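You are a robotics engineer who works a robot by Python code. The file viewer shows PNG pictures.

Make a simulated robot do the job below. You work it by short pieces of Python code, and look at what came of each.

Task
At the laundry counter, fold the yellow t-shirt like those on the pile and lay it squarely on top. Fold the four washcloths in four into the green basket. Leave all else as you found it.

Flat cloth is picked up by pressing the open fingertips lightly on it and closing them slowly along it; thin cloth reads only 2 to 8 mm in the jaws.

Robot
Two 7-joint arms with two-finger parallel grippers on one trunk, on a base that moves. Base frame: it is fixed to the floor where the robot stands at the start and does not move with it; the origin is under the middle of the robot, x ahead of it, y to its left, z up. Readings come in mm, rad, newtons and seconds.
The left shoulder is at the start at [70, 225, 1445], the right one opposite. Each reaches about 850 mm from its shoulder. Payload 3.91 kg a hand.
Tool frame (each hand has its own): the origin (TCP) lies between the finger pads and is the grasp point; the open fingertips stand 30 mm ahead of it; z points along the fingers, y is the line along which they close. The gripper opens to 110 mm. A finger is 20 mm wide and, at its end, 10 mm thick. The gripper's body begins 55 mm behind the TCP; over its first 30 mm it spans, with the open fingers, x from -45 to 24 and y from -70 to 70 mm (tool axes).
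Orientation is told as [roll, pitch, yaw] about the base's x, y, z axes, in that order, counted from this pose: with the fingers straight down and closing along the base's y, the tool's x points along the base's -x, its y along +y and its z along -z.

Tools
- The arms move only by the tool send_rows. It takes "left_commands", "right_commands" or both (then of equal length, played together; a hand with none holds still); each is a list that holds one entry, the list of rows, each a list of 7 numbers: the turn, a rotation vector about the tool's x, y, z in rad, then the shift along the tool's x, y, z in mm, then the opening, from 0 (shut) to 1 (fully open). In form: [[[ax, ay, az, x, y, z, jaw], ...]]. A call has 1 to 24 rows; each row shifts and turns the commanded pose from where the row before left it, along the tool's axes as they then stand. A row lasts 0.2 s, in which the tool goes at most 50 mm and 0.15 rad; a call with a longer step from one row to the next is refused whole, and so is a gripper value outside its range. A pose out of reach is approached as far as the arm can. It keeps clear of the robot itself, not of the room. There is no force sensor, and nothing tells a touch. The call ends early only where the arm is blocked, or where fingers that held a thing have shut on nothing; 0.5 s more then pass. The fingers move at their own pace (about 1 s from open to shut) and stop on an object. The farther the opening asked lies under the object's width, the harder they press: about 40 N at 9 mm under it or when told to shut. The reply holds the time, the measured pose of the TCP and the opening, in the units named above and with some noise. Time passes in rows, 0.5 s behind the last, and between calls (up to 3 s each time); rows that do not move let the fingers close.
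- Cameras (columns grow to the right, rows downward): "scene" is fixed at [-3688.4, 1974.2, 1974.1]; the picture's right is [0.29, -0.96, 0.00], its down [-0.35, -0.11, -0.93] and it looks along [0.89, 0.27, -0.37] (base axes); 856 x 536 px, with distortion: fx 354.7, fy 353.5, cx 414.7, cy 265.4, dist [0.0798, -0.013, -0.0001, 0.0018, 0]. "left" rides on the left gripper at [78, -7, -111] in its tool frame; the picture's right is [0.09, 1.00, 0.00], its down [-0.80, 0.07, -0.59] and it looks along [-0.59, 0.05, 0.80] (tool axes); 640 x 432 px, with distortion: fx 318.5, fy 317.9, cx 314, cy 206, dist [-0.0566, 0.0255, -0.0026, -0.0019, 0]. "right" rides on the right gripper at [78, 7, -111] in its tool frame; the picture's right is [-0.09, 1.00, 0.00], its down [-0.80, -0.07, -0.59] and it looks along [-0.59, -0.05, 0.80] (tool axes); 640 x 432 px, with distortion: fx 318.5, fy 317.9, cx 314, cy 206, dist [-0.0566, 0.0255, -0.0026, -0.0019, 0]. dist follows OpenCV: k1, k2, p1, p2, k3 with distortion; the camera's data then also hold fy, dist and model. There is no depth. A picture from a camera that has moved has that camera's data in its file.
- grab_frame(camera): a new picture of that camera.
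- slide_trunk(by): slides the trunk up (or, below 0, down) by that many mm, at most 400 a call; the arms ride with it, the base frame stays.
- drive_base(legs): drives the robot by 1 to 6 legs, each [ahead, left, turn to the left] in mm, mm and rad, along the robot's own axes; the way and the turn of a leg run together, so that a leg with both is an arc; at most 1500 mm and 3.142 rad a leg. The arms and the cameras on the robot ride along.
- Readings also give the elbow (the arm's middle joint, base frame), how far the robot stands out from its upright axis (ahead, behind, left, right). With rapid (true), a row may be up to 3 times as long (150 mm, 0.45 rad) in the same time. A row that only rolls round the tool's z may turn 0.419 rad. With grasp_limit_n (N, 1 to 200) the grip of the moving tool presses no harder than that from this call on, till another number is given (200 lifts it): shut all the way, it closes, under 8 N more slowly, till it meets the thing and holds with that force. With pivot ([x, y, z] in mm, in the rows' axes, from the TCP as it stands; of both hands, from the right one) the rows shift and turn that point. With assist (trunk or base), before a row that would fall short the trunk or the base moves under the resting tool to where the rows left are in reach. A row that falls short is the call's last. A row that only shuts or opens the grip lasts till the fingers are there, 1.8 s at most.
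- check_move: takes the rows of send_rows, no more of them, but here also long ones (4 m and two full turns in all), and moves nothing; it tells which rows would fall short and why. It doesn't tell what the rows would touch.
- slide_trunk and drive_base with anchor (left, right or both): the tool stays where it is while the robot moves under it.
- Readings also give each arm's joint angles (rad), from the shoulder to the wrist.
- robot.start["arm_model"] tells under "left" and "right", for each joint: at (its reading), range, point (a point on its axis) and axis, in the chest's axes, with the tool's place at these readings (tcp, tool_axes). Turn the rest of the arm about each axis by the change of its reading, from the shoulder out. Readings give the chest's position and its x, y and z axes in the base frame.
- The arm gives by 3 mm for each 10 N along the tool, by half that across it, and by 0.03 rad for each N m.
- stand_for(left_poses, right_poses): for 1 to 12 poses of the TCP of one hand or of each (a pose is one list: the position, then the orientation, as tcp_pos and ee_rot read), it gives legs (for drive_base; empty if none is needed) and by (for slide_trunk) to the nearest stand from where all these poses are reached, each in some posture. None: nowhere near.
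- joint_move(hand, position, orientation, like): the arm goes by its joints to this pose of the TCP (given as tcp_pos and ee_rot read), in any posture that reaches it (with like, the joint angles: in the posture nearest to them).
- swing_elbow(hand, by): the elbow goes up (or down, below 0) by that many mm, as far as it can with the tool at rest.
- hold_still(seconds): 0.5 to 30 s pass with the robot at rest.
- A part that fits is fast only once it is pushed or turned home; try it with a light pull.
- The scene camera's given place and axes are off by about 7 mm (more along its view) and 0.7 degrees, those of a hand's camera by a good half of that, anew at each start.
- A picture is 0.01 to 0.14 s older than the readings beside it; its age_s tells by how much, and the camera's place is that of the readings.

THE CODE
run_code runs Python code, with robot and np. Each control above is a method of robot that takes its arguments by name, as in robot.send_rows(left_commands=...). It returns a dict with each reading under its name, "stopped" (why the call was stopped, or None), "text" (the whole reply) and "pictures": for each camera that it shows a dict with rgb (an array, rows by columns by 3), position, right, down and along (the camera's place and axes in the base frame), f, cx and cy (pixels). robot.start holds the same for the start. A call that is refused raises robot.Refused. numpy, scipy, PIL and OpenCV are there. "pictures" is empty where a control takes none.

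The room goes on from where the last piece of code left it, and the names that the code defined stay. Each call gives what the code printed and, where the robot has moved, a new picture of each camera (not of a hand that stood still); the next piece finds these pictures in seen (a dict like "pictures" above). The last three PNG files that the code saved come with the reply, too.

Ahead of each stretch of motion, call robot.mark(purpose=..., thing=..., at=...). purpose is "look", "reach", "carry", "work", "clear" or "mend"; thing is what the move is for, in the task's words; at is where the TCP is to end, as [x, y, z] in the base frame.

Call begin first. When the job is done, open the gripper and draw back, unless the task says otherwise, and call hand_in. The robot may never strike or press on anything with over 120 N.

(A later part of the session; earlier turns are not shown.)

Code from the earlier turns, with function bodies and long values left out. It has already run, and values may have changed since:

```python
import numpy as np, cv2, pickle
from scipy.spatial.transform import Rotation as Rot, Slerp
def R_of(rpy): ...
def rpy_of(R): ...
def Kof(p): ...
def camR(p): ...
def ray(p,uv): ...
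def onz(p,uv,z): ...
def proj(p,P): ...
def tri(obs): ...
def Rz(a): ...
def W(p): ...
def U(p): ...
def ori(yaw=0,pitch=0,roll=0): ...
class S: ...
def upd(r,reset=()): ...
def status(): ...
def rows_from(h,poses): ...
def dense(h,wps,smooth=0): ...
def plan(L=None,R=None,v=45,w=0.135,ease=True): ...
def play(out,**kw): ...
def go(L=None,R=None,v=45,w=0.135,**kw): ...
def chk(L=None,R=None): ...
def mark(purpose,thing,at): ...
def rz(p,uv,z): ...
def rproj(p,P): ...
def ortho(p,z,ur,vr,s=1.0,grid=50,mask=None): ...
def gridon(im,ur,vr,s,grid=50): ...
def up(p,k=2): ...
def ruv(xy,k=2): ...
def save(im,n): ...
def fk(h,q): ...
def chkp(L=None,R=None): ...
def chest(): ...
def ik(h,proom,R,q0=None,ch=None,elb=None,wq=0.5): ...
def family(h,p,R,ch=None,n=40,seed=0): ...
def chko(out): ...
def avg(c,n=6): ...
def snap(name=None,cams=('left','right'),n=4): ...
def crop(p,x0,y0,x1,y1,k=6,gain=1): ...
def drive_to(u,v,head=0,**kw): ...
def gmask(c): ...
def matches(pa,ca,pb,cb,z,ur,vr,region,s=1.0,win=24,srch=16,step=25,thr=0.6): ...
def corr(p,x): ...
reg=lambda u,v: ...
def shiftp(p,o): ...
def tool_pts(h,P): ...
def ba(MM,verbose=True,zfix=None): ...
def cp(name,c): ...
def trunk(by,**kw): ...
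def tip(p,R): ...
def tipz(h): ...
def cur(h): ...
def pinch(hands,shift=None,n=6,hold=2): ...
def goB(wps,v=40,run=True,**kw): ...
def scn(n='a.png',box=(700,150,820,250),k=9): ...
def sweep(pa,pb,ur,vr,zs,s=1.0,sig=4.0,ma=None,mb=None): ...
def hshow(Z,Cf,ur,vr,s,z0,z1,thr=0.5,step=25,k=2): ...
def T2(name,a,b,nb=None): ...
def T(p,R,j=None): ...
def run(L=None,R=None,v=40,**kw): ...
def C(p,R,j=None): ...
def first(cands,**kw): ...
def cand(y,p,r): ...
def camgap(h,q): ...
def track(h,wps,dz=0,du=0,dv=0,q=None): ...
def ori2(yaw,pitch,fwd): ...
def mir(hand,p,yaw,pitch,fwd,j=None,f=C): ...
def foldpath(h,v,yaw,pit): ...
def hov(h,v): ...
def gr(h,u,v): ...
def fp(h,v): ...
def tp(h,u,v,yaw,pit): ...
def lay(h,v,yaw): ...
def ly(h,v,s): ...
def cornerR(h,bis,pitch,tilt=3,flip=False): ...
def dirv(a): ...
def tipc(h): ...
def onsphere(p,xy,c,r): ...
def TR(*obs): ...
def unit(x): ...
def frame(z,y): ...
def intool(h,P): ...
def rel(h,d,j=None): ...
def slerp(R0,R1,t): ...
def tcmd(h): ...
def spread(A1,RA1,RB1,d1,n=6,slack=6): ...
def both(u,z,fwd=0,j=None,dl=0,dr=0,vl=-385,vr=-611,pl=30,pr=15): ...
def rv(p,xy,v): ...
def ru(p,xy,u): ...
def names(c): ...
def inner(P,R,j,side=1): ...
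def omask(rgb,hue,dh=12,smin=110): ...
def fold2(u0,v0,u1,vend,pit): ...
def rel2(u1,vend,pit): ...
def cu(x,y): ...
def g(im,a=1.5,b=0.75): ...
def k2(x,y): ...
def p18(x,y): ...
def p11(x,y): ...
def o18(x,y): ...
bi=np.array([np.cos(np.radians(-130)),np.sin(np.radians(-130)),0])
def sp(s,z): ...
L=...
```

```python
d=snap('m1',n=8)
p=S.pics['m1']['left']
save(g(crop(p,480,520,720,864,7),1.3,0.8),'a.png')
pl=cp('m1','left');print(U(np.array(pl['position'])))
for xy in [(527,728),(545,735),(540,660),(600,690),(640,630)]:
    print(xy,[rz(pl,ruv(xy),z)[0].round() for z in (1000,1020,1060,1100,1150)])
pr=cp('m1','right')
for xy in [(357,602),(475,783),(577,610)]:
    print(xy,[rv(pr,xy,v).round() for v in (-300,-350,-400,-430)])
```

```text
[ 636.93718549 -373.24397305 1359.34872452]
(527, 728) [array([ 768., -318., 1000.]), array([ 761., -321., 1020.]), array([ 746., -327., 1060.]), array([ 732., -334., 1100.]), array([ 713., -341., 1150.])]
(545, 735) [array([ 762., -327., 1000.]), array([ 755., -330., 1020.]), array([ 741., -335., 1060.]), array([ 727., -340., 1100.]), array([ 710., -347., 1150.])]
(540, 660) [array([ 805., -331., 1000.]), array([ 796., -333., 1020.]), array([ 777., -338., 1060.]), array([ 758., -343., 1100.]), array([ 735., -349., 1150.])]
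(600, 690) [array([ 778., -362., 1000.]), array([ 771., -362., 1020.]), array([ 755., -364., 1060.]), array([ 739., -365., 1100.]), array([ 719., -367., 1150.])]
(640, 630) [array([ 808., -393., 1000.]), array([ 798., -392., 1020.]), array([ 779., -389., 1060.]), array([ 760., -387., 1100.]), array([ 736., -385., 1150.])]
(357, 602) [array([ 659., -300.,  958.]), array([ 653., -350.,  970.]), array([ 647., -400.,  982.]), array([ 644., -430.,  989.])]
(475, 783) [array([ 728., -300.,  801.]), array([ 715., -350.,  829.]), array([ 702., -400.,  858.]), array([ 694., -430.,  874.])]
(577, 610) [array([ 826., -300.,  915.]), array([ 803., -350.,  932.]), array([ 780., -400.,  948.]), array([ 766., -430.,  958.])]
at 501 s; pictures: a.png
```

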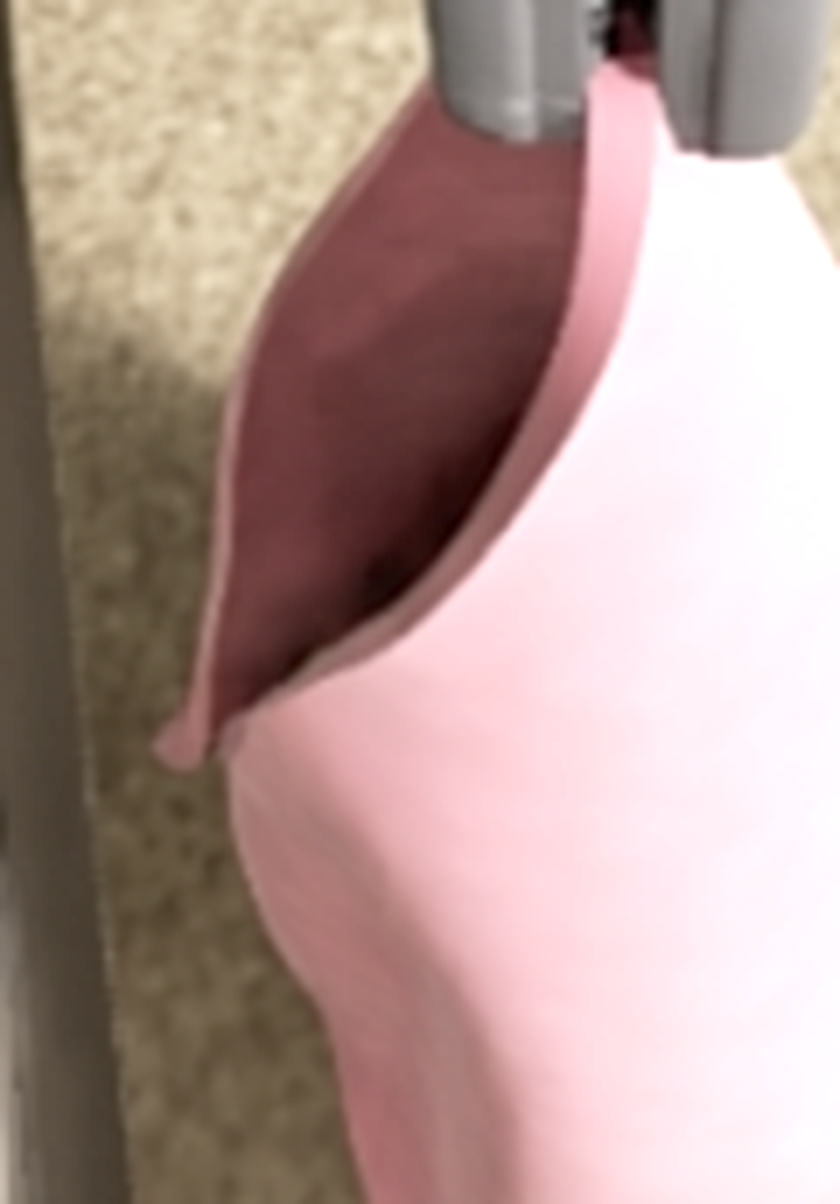

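```python
import time,scipy.sparse as sps,scipy.sparse.linalg as spl
class Cl:
    def __init__(s,n=19,Lc=268.,c=28.,ks=3e4):
        s.n=n;h=Lc/(n-1);I,J=np.meshgrid(range(n),range(n),indexing='ij');s.m=np.c_[I.ravel()*h,J.ravel()*h]
        idx=lambda i,j:i*n+j;T=[]
        for i in range(n-1):
            for j in range(n-1):
                a,b,c_,d=idx(i,j),idx(i+1,j),idx(i+1,j+1),idx(i,j+1)
                T+= [(a,b,c_),(a,c_,d)] if (i+j)%2==0 else [(a,b,d),(b,c_,d)]
        s.T=np.array(T);E={}
        for t in T:
            for k in range(3):
                E.setdefault(tuple(sorted((t[k],t[(k+1)%3]))),[]).append(t[(k+2)%3])
        s.E=np.array(list(E));s.l0=np.linalg.norm(s.m[s.E[:,0]]-s.m[s.E[:,1]],axis=1)
        N=n*n;s.w=np.zeros(N);np.add.at(s.w,s.T.ravel(),h*h/6)
        Q=sps.lil_matrix((N,N));cot=lambda a,b:(a@b)/abs(a[0]*b[1]-a[1]*b[0])
        for (a,b),o in E.items():
            if len(o)<2: continue
            x0,x1,x2,x3=s.m[[a,b,o[0],o[1]]];e0=x1-x0;e1=x2-x0;e2=x3-x0;e3=x2-x1;e4=x3-x1
            c01,c02,c03,c04=cot(e0,e1),cot(e0,e2),cot(-e0,e3),cot(-e0,e4)
            k=np.array([c03+c04,c01+c02,-c01-c03,-c02-c04]);ii=[a,b,o[0],o[1]]
            Q[np.ix_(ii,ii)]+=np.outer(k,k)/(h*h)
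        s.Q=Q.tocsr()*c**3;s.Q3=sps.kron(s.Q,sps.eye(3)).tocsr();s.ks=ks
        s.fix=(s.m.sum(1)/2**.5<22)
        s.loc=np.c_[-(s.m[:,0]-s.m[:,1])/2**.5,0*s.m[:,0],s.m.sum(1)/2**.5-22]  # tool axes from tip; corner B (i max) on the far side
        s.B=idx(n-1,0);s.D=idx(0,n-1);s.Cc=idx(n-1,n-1)
    def en(s,x,x0,dm):
        l=np.linalg.norm(x[s.E[:,0]]-x[s.E[:,1]],axis=1)
        return .5*s.ks*((l-s.l0)**2).sum()+.5*(x*(s.Q@x)).sum()+s.w@x[:,2]+.5*dm*(s.w[:,None]*(x-x0)**2).sum()+.5*(s.w*np.minimum(x[:,2]-882,0)**2).sum()*20
    def step(s,P,R,dm=0.01,it=8):
        x=s.x.copy();x0=s.x.copy();x[s.fix]=P+s.loc[s.fix]@R.T;N=len(x);fr=np.repeat(~s.fix,3)
        for _ in range(it):
            d=x[s.E[:,0]]-x[s.E[:,1]];l=np.linalg.norm(d,axis=1);e=d/l[:,None]
            f=s.ks*(l-s.l0)[:,None]*e;G=s.Q@x+dm*s.w[:,None]*(x-x0);G[:,2]+=s.w+20*s.w*np.minimum(x[:,2]-882,0)
            np.add.at(G,s.E[:,0],f);np.add.at(G,s.E[:,1],-f)
            ee=e[:,:,None]*e[:,None,:];Hh=s.ks*(ee+np.maximum(1-s.l0/l,0)[:,None,None]*(np.eye(3)-ee))
            r=[];c=[];v=[]
            for a,b,sg in((0,0,1),(1,1,1),(0,1,-1),(1,0,-1)):
                r.append(np.broadcast_to(3*s.E[:,a,None,None]+np.arange(3)[:,None],Hh.shape).ravel());c.append(np.broadcast_to(3*s.E[:,b,None,None]+np.arange(3),Hh.shape).ravel());v.append(sg*Hh.ravel())
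            dg=np.repeat(dm*s.w,3);dg[2::3]+=20*s.w*(x[:,2]<882)
            H=(sps.coo_matrix((np.concatenate(v),(np.concatenate(r),np.concatenate(c))),(3*N,3*N))+s.Q3+sps.diags(dg)).tocsr()[fr][:,fr]
            dx=np.zeros(3*N);dx[fr]=-spl.spsolve(H.tocsc(),G.ravel()[fr]);dx=dx.reshape(-1,3)
            e0=s.en(x,x0,dm);a=1.
            while a>1e-3 and s.en(x+a*dx,x0,dm)>e0: a/=2
            x=x+a*dx
            if abs(a*dx).max()<0.05: break
        s.x=x
    def cone(s,P,R,sg=(1,1),al=0.3):
        r=np.linalg.norm(s.m,axis=1);ph=np.arctan2(s.m[:,1],s.m[:,0])-np.pi/4;th=ph/al;ca=np.sqrt(1-al*al)
        sgn=np.where(ph<0,sg[0],sg[1])
        q=np.c_[r*al*np.sin(th),-r*al*np.cos(th),r*ca];a=np.arcsin(al)
        q=np.c_[q[:,0],sgn*(q[:,1]*np.cos(a)+q[:,2]*np.sin(a)),-q[:,1]*np.sin(a)+q[:,2]*np.cos(a)-22]
        s.x=P+q@R.T
RU=lambda R:np.array([U(R[:,i]) for i in range(3)]).T
t0=time.time()
for c in (20,28,38):
    m=Cl(c=c);P0=np.array([723,-391,1232.]);Rr=RU(ori(-20,4,3));m.cone(P0,Rr)
    for k in range(25): m.step(P0,Rr,0.005,5)
    print(c,m.x[m.B].round(),m.x[m.D].round(),m.x[m.Cc].round(),m.x.min(0).round(),m.x.max(0).round(),round(time.time()-t0,1))
```

```text
20 [ 725. -309. 1015.] [ 741. -296. 1013.] [ 724. -431.  881.] [ 657. -450.  881.] [ 796. -296. 1254.] 1.7
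28 [ 821. -301. 1032.] [ 670. -267. 1025.] [ 716. -464.  881.] [ 653. -464.  881.] [ 821. -267. 1254.] 3.7
38 [ 915. -428. 1070.] [ 562. -311. 1053.] [ 745. -375.  880.] [ 562. -428.  880.] [ 915. -311. 1254.] 6.1
at 501 s; pictures: none, as the robot has not moved
```

```python
def settle(c):
    m=Cl(c=c);P0=np.array([723,-391,1232.]);Rr=RU(ori(-20,4,3));m.cone(P0,Rr)
    for k in range(60): m.step(P0,Rr,0.003,5)
    return m
import copy
ms={c:settle(c) for c in (19,22)}
for c,m in ms.items(): print(c,m.x[m.B].round(),m.x[m.D].round(),m.x[m.Cc].round(),m.x.min(0).round(),m.x.max(0).round())
def go(m,path,n=10,verbose=True):
    m=copy.deepcopy(m);Pp=np.array([723,-391,1232.]);Rp=ori(-20,4,3)
    for P1,R1 in path:
        for k in range(1,n+1):
            t=k/n;m.step(Pp+(np.array(P1)-Pp)*t,RU(slerp(Rp,R1,t)),0.005,6)
        Pp=np.array(P1,float);Rp=R1
        for k in range(25): m.step(Pp,RU(Rp),0.003,4)
        if verbose: print('   ',P1,'B',(m.x[m.B]-Pp).round(),'D',(m.x[m.D]-Pp).round(),'C',(m.x[m.Cc]-Pp).round())
    return m
for c,m in ms.items():
  for pit in (0,30):
    print(c,pit)
    go(m,[([700,-380,1245],ori2(-89,pit,f)) for f in (0,25,45,65,85)])
```

```text
19 [ 715. -317. 1014.] [ 749. -305. 1012.] [ 724. -427.  881.] [ 657. -448.  881.] [ 796. -305. 1254.]
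22 [ 748. -299. 1019.] [ 724. -282. 1017.] [ 721. -446.  881.] [ 659. -459.  881.] [ 796. -282. 1254.]
19 0
    [700, -380, 1245] B [  80.   17. -219.] D [  81.  -14. -219.] C [ -54.   -1. -355.]
    [700, -380, 1245] B [  79.   19. -219.] D [  82.  -12. -219.] C [ -54.   -3. -355.]
    [700, -380, 1245] B [  78.   20. -219.] D [  82.  -11. -219.] C [ -54.   -4. -355.]
    [700, -380, 1245] B [  77.   20. -219.] D [  83.  -10. -220.] C [ -54.   -4. -356.]
    [700, -380, 1245] B [  77.   20. -220.] D [  83.  -10. -220.] C [ -54.   -5. -356.]
19 30
    [700, -380, 1245] B [ -65.   23. -214.] D [  35.   63. -242.] C [  21.  -74. -346.]
    [700, -380, 1245] B [ -52.   42. -215.] D [  55.   58. -239.] C [  -4.  -77. -347.]
    [700, -380, 1245] B [ -21.   59. -216.] D [  81.   52. -232.] C [ -34.  -67. -349.]
    [700, -380, 1245] B [  42.   45. -217.] D [ 102.   10. -224.] C [ -60.  -30. -353.]
    [700, -380, 1245] B [  74.   -7. -219.] D [  77.  -42. -221.] C [ -54.   14. -356.]
22 0
    [700, -380, 1245] B [ 102.  -12. -214.] D [ 102.   15. -214.] C [ -60.   -1. -354.]
    [700, -380, 1245] B [ 101.  -10. -213.] D [ 102.   18. -214.] C [ -60.   -3. -354.]
    [700, -380, 1245] B [ 101.   -9. -214.] D [ 102.   19. -214.] C [ -60.   -4. -355.]
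    [700, -380, 1245] B [ 100.   -8. -214.] D [ 102.   20. -214.] C [ -60.   -4. -355.]
    [700, -380, 1245] B [ 100.   -8. -214.] D [ 102.   20. -214.] C [ -60.   -5. -355.]
22 30
    [700, -380, 1245] B [ -31.   61. -210.] D [  31.   65. -242.] C [   8.  -83. -345.]
    [700, -380, 1245] B [  -6.   67. -211.] D [  53.   61. -239.] C [ -20.  -81. -346.]
    [700, -380, 1245] B [  36.   58. -212.] D [  81.   55. -232.] C [ -50.  -64. -349.]
    [700, -380, 1245] B [  77.   16. -212.] D [ 108.   29. -222.] C [ -67.  -27. -352.]
    [700, -380, 1245] B [  86.  -44. -214.] D [ 105.  -22. -215.] C [ -59.   17. -355.]
at 501 s; pictures: none, as the robot has not moved
```

```python
from scipy.spatial import cKDTree
class Cl2(Cl):
    rc=11.
    def pairs(s,x,r):
        pr=cKDTree(x).query_pairs(r,output_type='ndarray')
        return pr[np.linalg.norm(s.m[pr[:,0]]-s.m[pr[:,1]],axis=1)>45] if len(pr) else pr.reshape(0,2)
    def step(s,P,R,dm=0.01,it=8):
        E0,l00=s.E,s.l0
        for _ in range(it):
            pr=s.pairs(s.x,s.rc)
            s.E=np.r_[E0,pr];s.l0=np.r_[l00,np.full(len(pr),s.rc)]
            s.ks=np.r_[np.full(len(E0),3e4),np.full(len(pr),1.5e3)]
            x=s.x.copy();x0=s.x.copy();x[s.fix]=P+s.loc[s.fix]@R.T;N=len(x);fr=np.repeat(~s.fix,3)
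            d=x[s.E[:,0]]-x[s.E[:,1]];l=np.linalg.norm(d,axis=1);e=d/l[:,None]
            f=(s.ks*(l-s.l0))[:,None]*e;G=s.Q@x;G[:,2]+=s.w+20*s.w*np.minimum(x[:,2]-882,0)
            np.add.at(G,s.E[:,0],f);np.add.at(G,s.E[:,1],-f)
            ee=e[:,:,None]*e[:,None,:];Hh=s.ks[:,None,None]*(ee+np.maximum(1-s.l0/l,0)[:,None,None]*(np.eye(3)-ee))
            r=[];c=[];v=[]
            for a,b,sg in((0,0,1),(1,1,1),(0,1,-1),(1,0,-1)):
                r.append(np.broadcast_to(3*s.E[:,a,None,None]+np.arange(3)[:,None],Hh.shape).ravel());c.append(np.broadcast_to(3*s.E[:,b,None,None]+np.arange(3),Hh.shape).ravel());v.append(sg*Hh.ravel())
            dg=np.repeat(dm*s.w,3);dg[2::3]+=20*s.w*(x[:,2]<882)
            H=(sps.coo_matrix((np.concatenate(v),(np.concatenate(r),np.concatenate(c))),(3*N,3*N))+s.Q3+sps.diags(dg)).tocsr()[fr][:,fr]
            dx=np.zeros(3*N);dx[fr]=-spl.spsolve(H.tocsc(),G.ravel()[fr]);dx=dx.reshape(-1,3)
            s.x=x+dx*min(1,3/max(abs(dx).max(),1e-9))
        s.E,s.l0=E0,l00
def info(m,P):
    n=m.n;dB=m.x[m.B]-m.x[(n-3)*n+2];dD=m.x[m.D]-m.x[2*n+n-3]
    oth=m.x[np.linalg.norm(m.m-m.m[m.B],axis=1)>120]
    return f"B {(m.x[m.B]-P).round()} dir {np.degrees(np.arctan2(dB[1],dB[0])):.0f} gap {np.linalg.norm(oth-m.x[m.B],axis=1).min():.0f} | D {(m.x[m.D]-P).round()} dir {np.degrees(np.arctan2(dD[1],dD[0])):.0f} | C {(m.x[m.Cc]-P).round()}"
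PA=np.array([723,-391,1245.])
def go2(m,path,R0_=None):
    m=copy.deepcopy(m);Rp=R0_ if R0_ is not None else ori(-20,4,3)
    for lab,R1 in path:
        n=max(4,int(np.degrees(Rot.from_matrix(R1@Rp.T).magnitude())/2.5))
        for k in range(1,n+1): m.step(PA,RU(slerp(Rp,R1,k/n)),0.005,4)
        Rp=R1;m.step(PA,RU(Rp),0.003,70);print('  ',lab,info(m,PA))
    return m
t0=time.time()
m0=Cl2(n=21,c=25);m0.cone(PA,RU(ori(-20,4,3)),al=0.36);m0.step(PA,RU(ori(-20,4,3)),0.003,100);print(info(m0,PA))
for c0,c1 in((25,23.5),(23.5,22),(22,20.5)):
    m0.Q=m0.Q*(c1/c0)**3;m0.Q3=m0.Q3*(c1/c0)**3;m0.step(PA,RU(ori(-20,4,3)),0.003,60);print(c1,info(m0,PA))
print(time.time()-t0)
m1=go2(m0,[((-89,0,0),ori2(-89,0,0))])
_=go2(m1,[((-89,p_,0),ori2(-89,p_,0)) for p_ in (-10,-20,-30,-45)],ori2(-89,0,0))
_=go2(m1,[((-89,p_,30),ori2(-89,p_,30)) for p_ in (-10,-20,-30)],ori2(-89,0,0))
print(time.time()-t0)
```

```text
B [  58.   98. -208.] dir 97 gap 81 | D [ -21.  119. -212.] dir 69 | C [  -5.  -63. -354.]
23.5 B [  39.   97. -211.] dir 108 gap 49 | D [  -7.  113. -215.] dir 60 | C [  -5.  -63. -354.]
22 B [  21.   92. -214.] dir 119 gap 19 | D [   7.  105. -217.] dir 51 | C [  -5.  -62. -354.]
20.5 B [  11.   88. -216.] dir 124 gap 11 | D [  13.  101. -218.] dir 47 | C [  -4.  -60. -354.]
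6.8115856647491455
   (-89, 0, 0) B [  91.    5. -218.] dir 46 gap 11 | D [ 101.    8. -216.] dir -30 | C [ -59.   -1. -355.]
   (-89, -10, 0) B [  94.  -51. -221.] dir 1 gap 27 | D [  69.  -44. -215.] dir -73 | C [ -52.   40. -353.]
   (-89, -20, 0) B [  55.  -93. -228.] dir -44 gap 33 | D [  40.  -68. -213.] dir -88 | C [ -31.   71. -350.]
   (-89, -30, 0) B [   6.  -93. -236.] dir -64 gap 35 | D [   2.  -65. -216.] dir -125 | C [  -2.   79. -347.]
   (-89, -45, 0) B [ -44.  -72. -237.] dir -81 gap 37 | D [ -39.  -44. -214.] dir -174 | C [  29.   64. -344.]
   (-89, -10, 30) B [  99.  -34. -220.] dir 13 gap 26 | D [  74.  -32. -216.] dir -65 | C [ -58.   28. -354.]
   (-89, -20, 30) B [  84.  -68. -226.] dir -17 gap 31 | D [  60.  -53. -213.] dir -72 | C [ -51.   55. -351.]
   (-89, -30, 30) B [  53.  -88. -232.] dir -46 gap 35 | D [  40.  -61. -214.] dir -84 | C [ -41.   72. -348.]
25.931988954544067
at 501 s; pictures: none, as the robot has not moved
```

```python
am=robot.start['arm_model']
print([np.round(j['range'],2) for j in (am['left']['joints'] if 'joints' in am['left'] else [])] or am['left'].keys())
for P1 in ([700,-330,1245],[690,-290,1245]):
  for h,p_,f in [(-89,-25,0),(-105,-25,0),(-120,-20,0),(-105,-25,15),(-135,-12,0),(-150,0,0)]:
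    R1=ori2(h,p_,f)
    L=[C([710,-370,1255],slerp(ori(-20,4,3),R1,0.5)),C(P1,R1)]
    print(P1,h,p_,f,chko(plan(L,None,v=30))[:200])
```

```text
dict_keys(['at', 'range', 'point', 'axis', 'slides', 'tcp', 'tool_axes'])
[700, -330, 1245] -89 -25 0 every row is in reach
[700, -330, 1245] -105 -25 0 every row is in reach
[700, -330, 1245] -120 -20 0 every row is in reach
[700, -330, 1245] -105 -25 15 every row is in reach
[700, -330, 1245] -135 -12 0 every row is in reach
[700, -330, 1245] -150 0 0 every row is in reach
[690, -290, 1245] -89 -25 0 every row is in reach
[690, -290, 1245] -105 -25 0 every row is in reach
[690, -290, 1245] -120 -20 0 every row is in reach
[690, -290, 1245] -105 -25 15 every row is in reach
[690, -290, 1245] -135 -12 0 every row is in reach
[690, -290, 1245] -150 0 0 every row is in reach
at 501 s; pictures: scene
```

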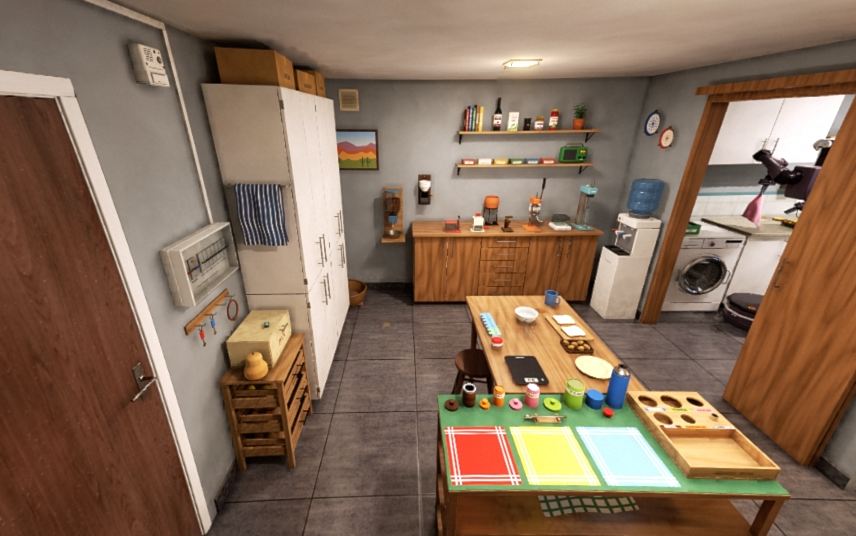

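```python
print(np.round(am['left']['range'],2))
m2=go2(m0,[('mid',ori2(-70,-10,0)),('end',ori2(-108,-26,0))])
for hd in (80,95,110,125):
  for pt in (50,70):
    print(hd,pt,chko(plan(None,[C([705,-560,1035],slerp(ori(60,50),ori(hd,pt),0.8)),C([712,-440,1012],ori(hd,pt))],v=30))[:120])
```

```text
[[-1.15  2.97]
 [-0.4   2.57]
 [-2.57  2.57]
 [ 0.03  2.51]
 [-1.47  1.47]
 [-2.01  2.01]
 [-3.    3.  ]]
   mid B [ 106.  -18. -221.] dir 20 gap 27 | D [  79.  -19. -215.] dir -54 | C [ -62.   21. -353.]
   end B [ -10. -100. -233.] dir -81 gap 35 | D [  -5.  -71. -214.] dir -125 | C [  12.   81. -348.]
80 50 every row is in reach
80 70 every row is in reach
95 50 every row is in reach
95 70 every row is in reach
110 50 every row is in reach
110 70 every row is in reach
125 50 every row is in reach
125 70 every row is in reach
at 501 s; pictures: scene
```

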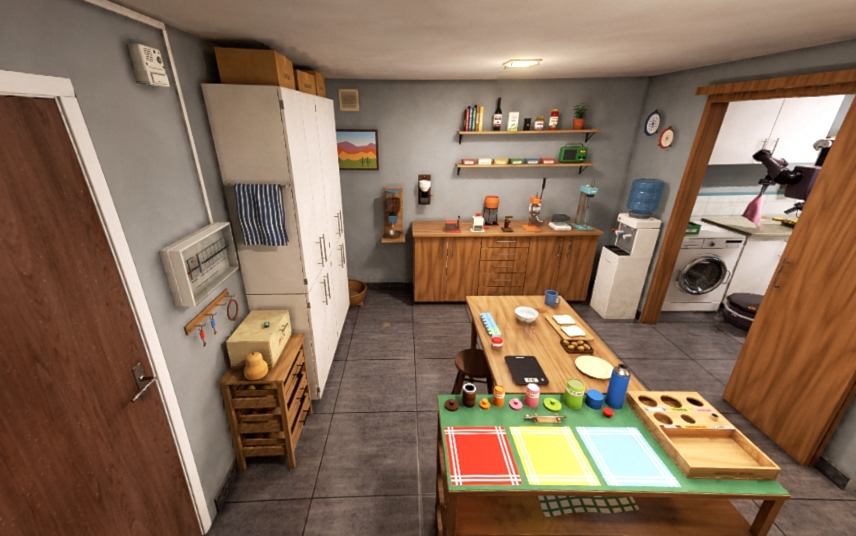

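```python
mark('work','pink washcloth',[708,-407,1254])
L=[C([719,-393,1250],ori2(-45,-3,0)),C([714,-394,1254],ori2(-75,-12,0)),C([709,-395,1250],ori2(-102,-23,0)),C([708,-395,1228],ori2(-108,-26,0))]
out=plan(L,None,v=25,w=0.11);print(len(out['left']),chko(out));play(out)
status();print(tipc('left'))
```

```text
17 left hand would fall short: row 14, 15, 16, 17 (row 14: the arm would meet the robot's body; short by 1.0 mm and 0.052 rad; no clear posture reaches the last pose from here; it does with the base -71.0 mm ahead and -71.0 to the left; it does with the tool turned by [0.0, -0.227, -0.122] rad about the base axes; with assist the robot looks for a place from which the rows are in reach)
!! clock: 504.6
left_tcp_pos: [800.0, -151.7, 1279.8]
left_ee_rot: [0.009, 0.351, -1.307]
left_grip_width: 2.9
left_joint angles: [2.278, -0.278, -2.103, 1.429, -1.384, 0.749, 1.384]
left_elbow: [606.0, -47.0, 1621.0]
left hand out of reach, approached as far as the arm can: row 14 (row 14: the arm would meet the robot's body; short by 1.0 mm and 0.052 rad)
right_tcp_pos: [858.6, -408.3, 1061.0]
right_ee_rot: [0.002, -0.873, 1.381]
right_grip_width: 39.1
right_joint angles: [0.902, 1.543, -1.621, 1.89, -0.253, 0.391, 0.841]
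right_elbow: [628.0, -727.0, 1426.0]
left joints allow a turn about the tool's z of: [0.0, -1.571]
trunk travel left (down, up): [-939.0, 1.0]
robot x, y, heading: [371.8, -261.6, 0.335]
stands out: [500.0, 260.0, 290.0, 590.0]
chest position: [376.4, -262.9, 1444.1]
chest axes: [[0.9456, 0.3252, -0.0034], [-0.3252, 0.9456, 0.0027], [0.0041, -0.0014, 1.0]]
left room [ 707.  -403.9 1279.8] err [0. 0. 0.] rot err 0.0 grip 2.9 elb [ 558. -242. 1621.] q [ 2.28 -0.28 -2.1   1.43 -1.38  0.75  1.38]
right room [ 678.9 -665.6 1061. ] err [ 0.4 -0.7 -0.3] rot err 0.004 grip 39.1 elb [ 357. -892. 1426.] q [ 0.9   1.54 -1.62  1.89 -0.25  0.39  0.84]
base room [ 266. -368.] head 0.2 chest z 1444.1 t 504.6 stopped None
[ 707.9945147  -393.61700485 1251.63026055]
at 505 s; pictures: scene, left
```

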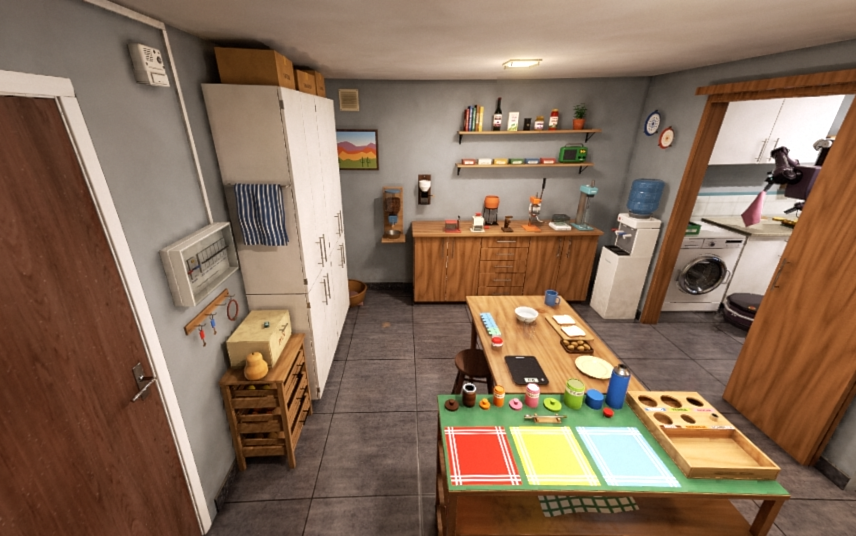

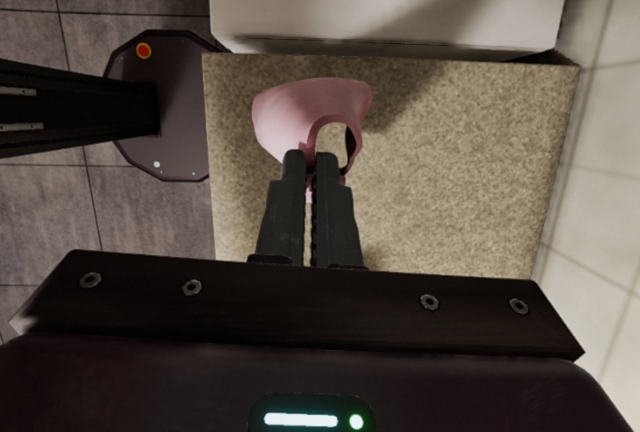

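```python
d=snap('m2')
save(up(S.pics['m2']['left']),'a.png')
save(up(S.pics['m2']['right']),'b.png')
scn('c.png')
```

```text
at 507 s; pictures: a.png, b.png, c.png
```

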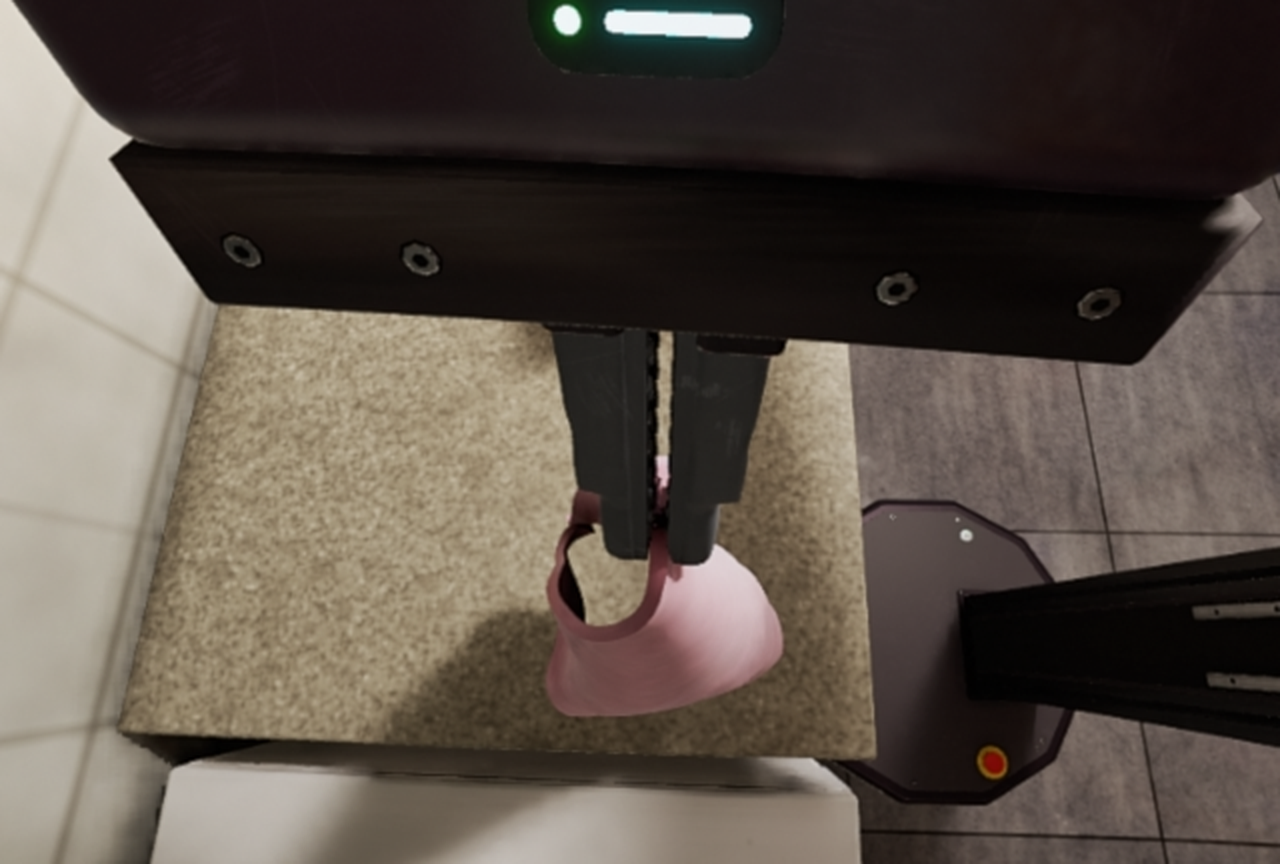

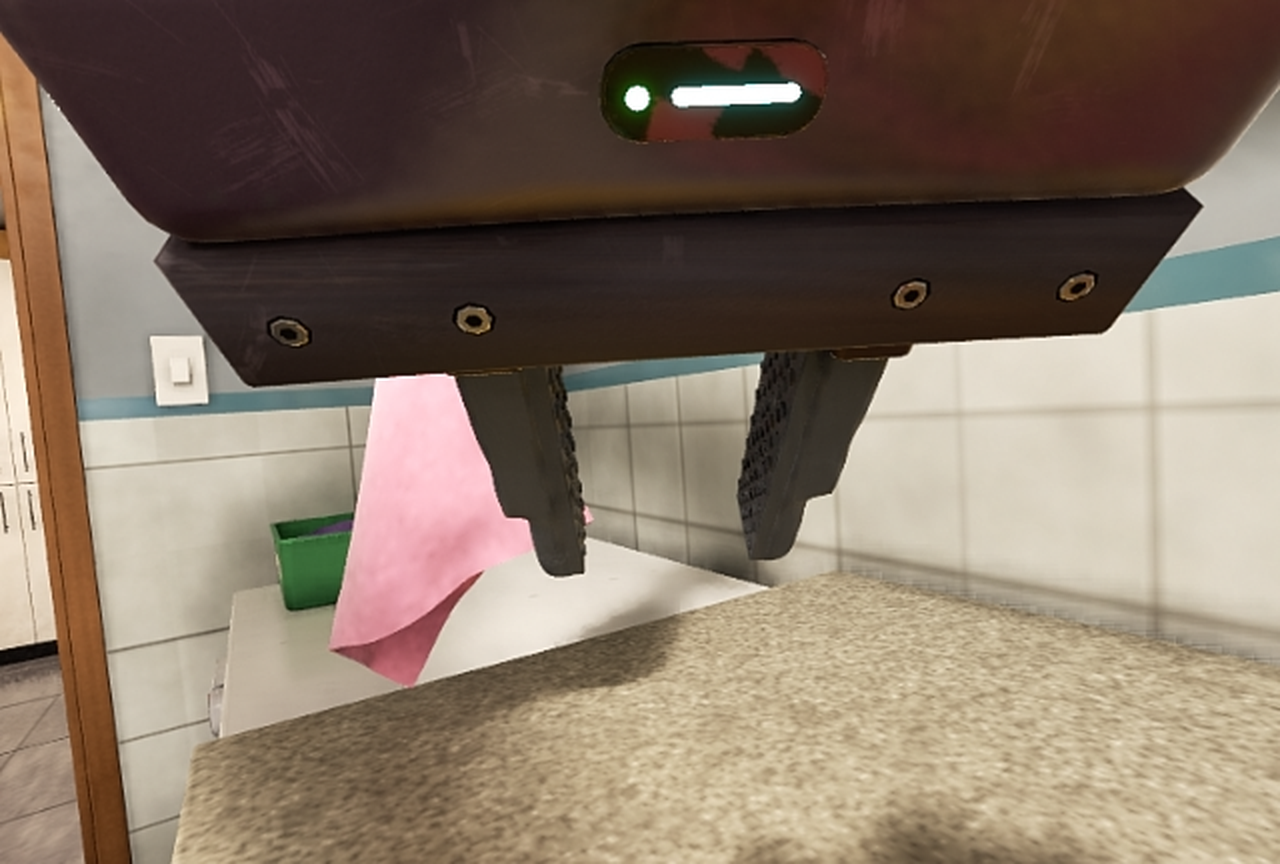

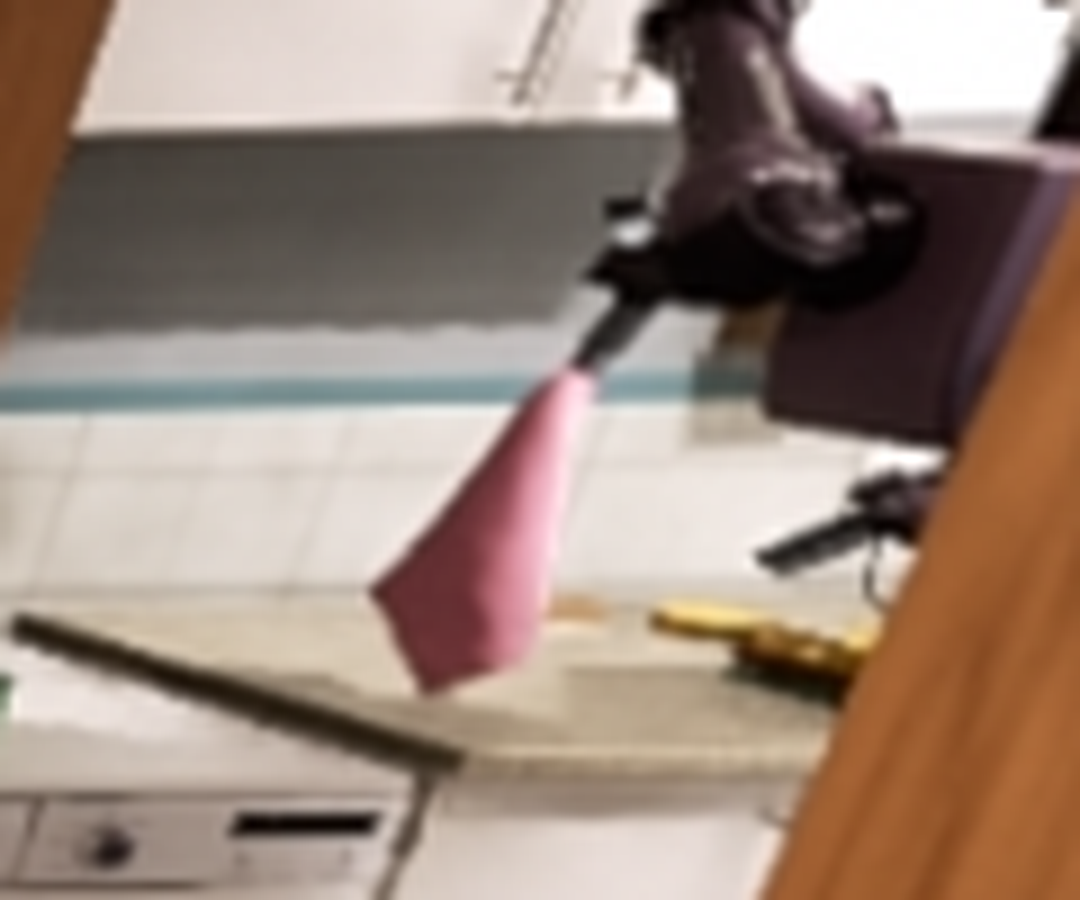

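```python
d=snap('m2',n=8)
save(g(crop(S.pics['m2']['left'],500,420,740,680,8),1.3,0.8),'a.png')
save(g(crop(S.pics['m2']['right'],420,400,680,640,7),1.0,1),'b.png')
pl=cp('m2','left');pr=cp('m2','right')
print(U(np.array(pl['position'])),U(np.array(pr['position'])))
for xy in [(578,493),(598,493),(595,527),(547,585)]:
    print(xy,[rz(pl,ruv(xy),z)[0].round() for z in (1000,1020,1040,1100)])
for xy in [(593,518),(484,571),(330,649),(412,687)]:
    print(xy,[rv(pr,xy,v).round() for v in (-330,-400,-440,-470,-500)])
print(T2('m2',(578,493),(593,518)))
R=S.cmd['left'][1];print(U(R[:,0]),U(R[:,1]),U(R[:,2]))
```

```text
[ 703.42404145 -366.51549306 1403.73696915] [ 603.11692476 -777.41615791 1070.88471844]
(578, 493) [array([ 769., -459., 1000.]), array([ 766., -454., 1020.]), array([ 763., -450., 1040.]), array([ 753., -436., 1100.])]
(598, 493) [array([ 756., -459., 1000.]), array([ 754., -454., 1020.]), array([ 751., -450., 1040.]), array([ 743., -436., 1100.])]
(595, 527) [array([ 757., -436., 1000.]), array([ 755., -433., 1020.]), array([ 752., -430., 1040.]), array([ 744., -419., 1100.])]
(547, 585) [array([ 786., -399., 1000.]), array([ 782., -398., 1020.]), array([ 778., -396., 1040.]), array([ 766., -391., 1100.])]
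(593, 518) [array([ 833., -330.,  995.]), array([ 797., -400., 1007.]), array([ 776., -440., 1014.]), array([ 761., -470., 1019.]), array([ 746., -500., 1024.])]
(484, 571) [array([ 742., -330.,  970.]), array([ 720., -400.,  985.]), array([ 708., -440.,  994.]), array([ 698., -470., 1001.]), array([ 689., -500., 1008.])]
(330, 649) [array([ 637., -330.,  939.]), array([ 631., -400.,  959.]), array([ 628., -440.,  971.]), array([ 626., -470.,  980.]), array([ 624., -500.,  989.])]
(412, 687) [array([ 684., -330.,  900.]), array([ 672., -400.,  927.]), array([ 664., -440.,  942.]), array([ 659., -470.,  953.]), array([ 653., -500.,  965.])]
(array([ 767.5, -455.4, 1016. ]), 0.8)
[0.06363263 0.93687086 0.34383701] [ 0.99745126 -0.0708489   0.00845115] [ 0.03227811  0.34242289 -0.93899131]
at 507 s; pictures: a.png, b.png
```

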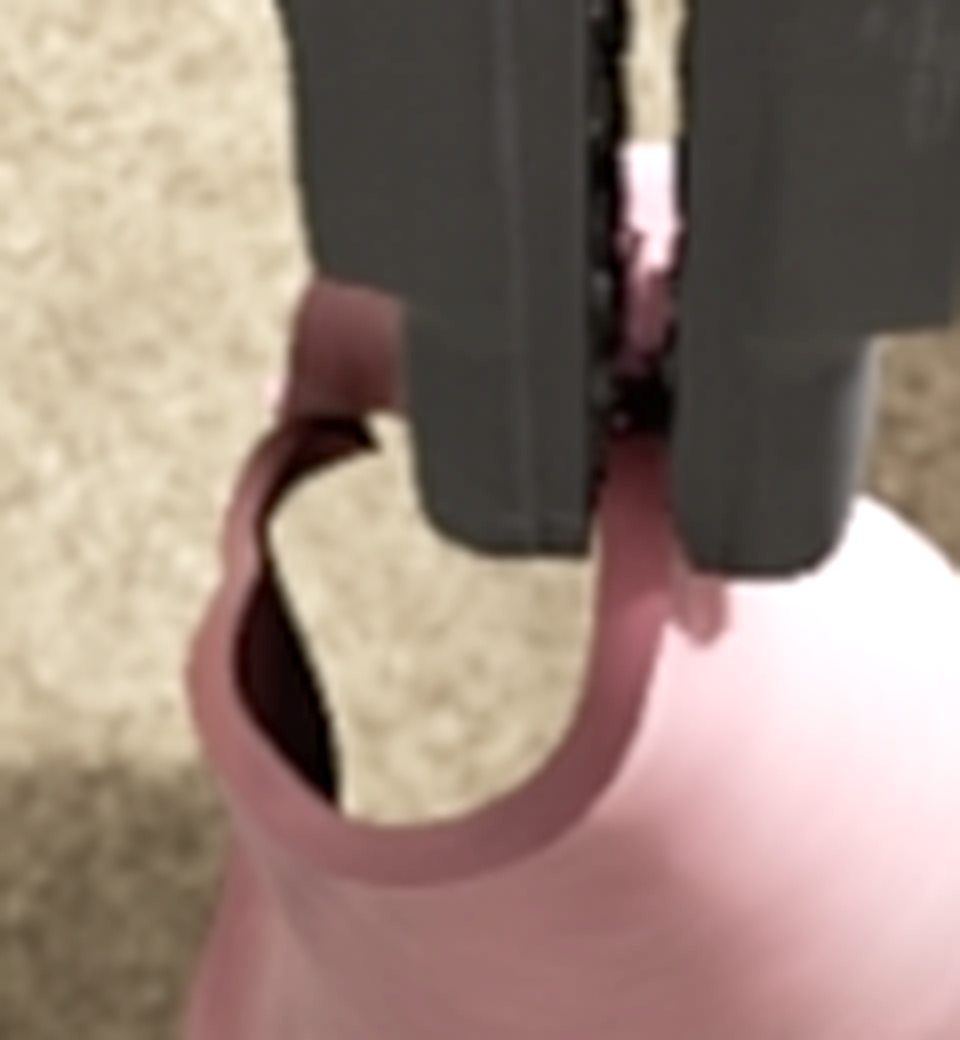

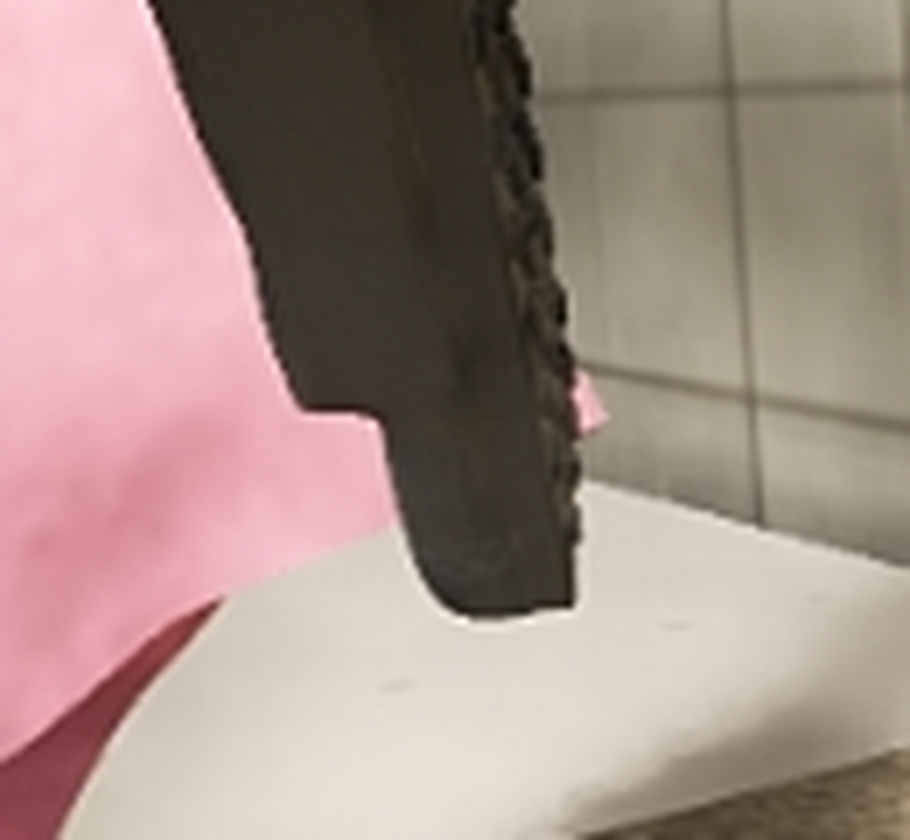

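```python
Rnow=S.cmd['left'][1]
mm={}
m_=copy.deepcopy(m0);cc=20.5
for c1 in (19,17.5,16):
    m_.Q=m_.Q*(c1/cc)**3;m_.Q3=m_.Q3*(c1/cc)**3;cc=c1;m_.step(PA,RU(ori(-20,4,3)),0.003,60);print(c1,info(m_,PA))
    mm[c1]=go2(m_,[('now',Rnow)])
    _=go2(mm[c1],[('-115,-30',ori2(-115,-30,0)),('-125,-38',ori2(-125,-38,0))],Rnow)
for P1 in ([715,-330,1240],[715,-280,1240],[715,-230,1240]):
  for h,p_,f in [(-115,-30,0),(-125,-38,0),(-140,-30,0),(-160,-30,0)]:
    R1=ori2(h,p_,f)
    L=[C((np.array(P1)+tcmd('left'))/2+[0,15,0],slerp(Rnow,R1,0.35)),C(P1,R1)]
    print(P1,h,p_,f,chko(plan(L,None,v=30))[:130])
```

```text
19 B [  11.   90. -216.] dir 116 gap 11 | D [  13.  101. -219.] dir 51 | C [  -3.  -57. -355.]
   now B [  42. -102. -227.] dir -57 gap 33 | D [  33.  -74. -212.] dir -84 | C [ -23.   74. -350.]
   -115,-30 B [ -23.  -84. -238.] dir -96 gap 30 | D [ -16.  -89. -206.] dir -111 | C [  32.   76. -346.]
   -125,-38 B [ -21.  -47. -247.] dir -74 gap 25 | D [ -64.  -59. -203.] dir -169 | C [  52.   48. -346.]
17.5 B [  11.   89. -217.] dir 108 gap 11 | D [  12.  100. -219.] dir 55 | C [  -1.  -52. -355.]
   now B [  37. -106. -227.] dir -65 gap 32 | D [  33.  -77. -212.] dir -74 | C [ -20.   74. -350.]
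   -115,-30 B [ -25.  -85. -238.] dir -101 gap 29 | D [ -16.  -88. -207.] dir -104 | C [  33.   73. -347.]
   -125,-38 B [ -39.  -55. -244.] dir -101 gap 27 | D [ -59.  -74. -202.] dir -146 | C [  52.   48. -346.]
16 B [  12.   87. -218.] dir 99 gap 11 | D [  11.   98. -221.] dir 60 | C [   1.  -45. -356.]
   now B [  36. -106. -227.] dir -65 gap 32 | D [  32.  -78. -212.] dir -68 | C [ -17.   73. -350.]
   -115,-30 B [ -20.  -85. -238.] dir -95 gap 29 | D [  -9.  -88. -208.] dir -93 | C [  34.   69. -347.]
   -125,-38 B [ -43.  -60. -242.] dir -110 gap 27 | D [ -41.  -85. -203.] dir -112 | C [  56.   47. -345.]
[715, -330, 1240] -115 -30 0 every row is in reach
[715, -330, 1240] -125 -38 0 every row is in reach
[715, -330, 1240] -140 -30 0 every row is in reach
[715, -330, 1240] -160 -30 0 every row is in reach
[715, -280, 1240] -115 -30 0 every row is in reach
[715, -280, 1240] -125 -38 0 every row is in reach
[715, -280, 1240] -140 -30 0 every row is in reach
[715, -280, 1240] -160 -30 0 every row is in reach
[715, -230, 1240] -115 -30 0 every row is in reach
[715, -230, 1240] -125 -38 0 every row is in reach
[715, -230, 1240] -140 -30 0 every row is in reach
[715, -230, 1240] -160 -30 0 every row is in reach
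at 507 s; pictures: scene
```

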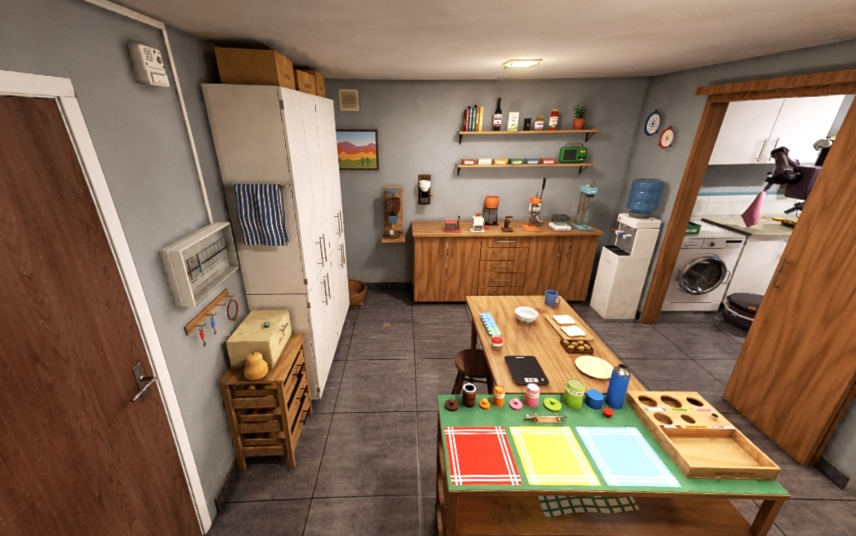

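```python
R1=ori2(-155,-30,0)
mark('work','pink washcloth',[700,-346,1271])
L=[C([711,-355,1250],slerp(Rnow,R1,0.35)),C([712,-340,1245],R1)]
Rr=[C([705,-625,1038],ori(78,56),0.3),C([725,-590,1030],ori(98,64),0.28)]
out=plan(L,Rr,v=25,w=0.11);t=chko(out);print(len(out['left']),t)
if t.startswith('every'): play(out)
status();print(tipc('left'))
```

```text
11 every row is in reach
left room [ 697.5 -346.7 1271.1] err [-0.9 -0.3  0.1] rot err 0.006 grip 2.8 elb [ 513. -181. 1684.] q [ 2.54 -0.07 -2.16  2.06 -1.    0.26  0.83]
right room [ 728.8 -618.4 1043. ] err [ 0.  -1.7 -0.2] rot err 0.005 grip 30.1 elb [ 504. -829. 1368.] q [ 1.17  0.97 -1.81  1.2  -0.74  1.09  0.24]
base room [ 266. -368.] head 0.2 chest z 1444.5 t 509.6 stopped None
[ 711.02415397 -340.4642207  1245.03578118]
at 510 s; pictures: scene, right, left
```

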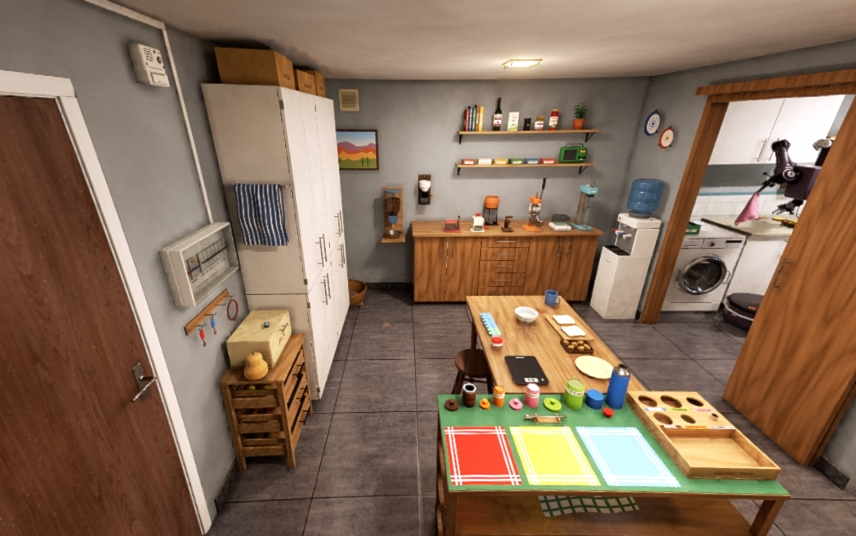

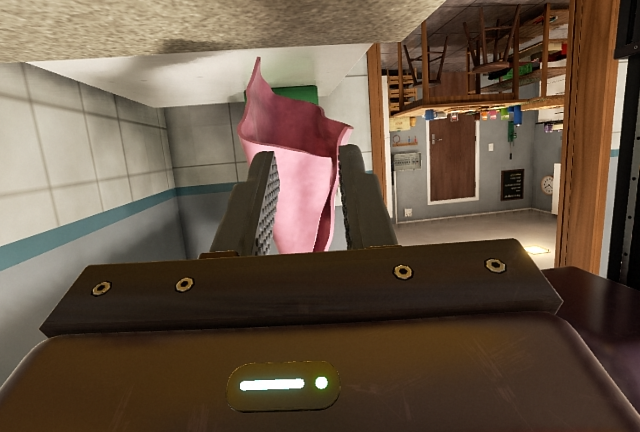

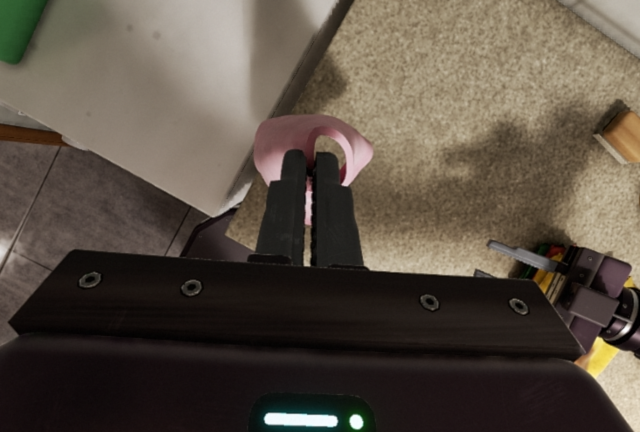

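```python
d=snap('m3',n=6)
save(up(S.pics['m3']['left']),'a.png')
save(up(S.pics['m3']['right']),'b.png')
```

```text
at 512 s; pictures: a.png, b.png
```

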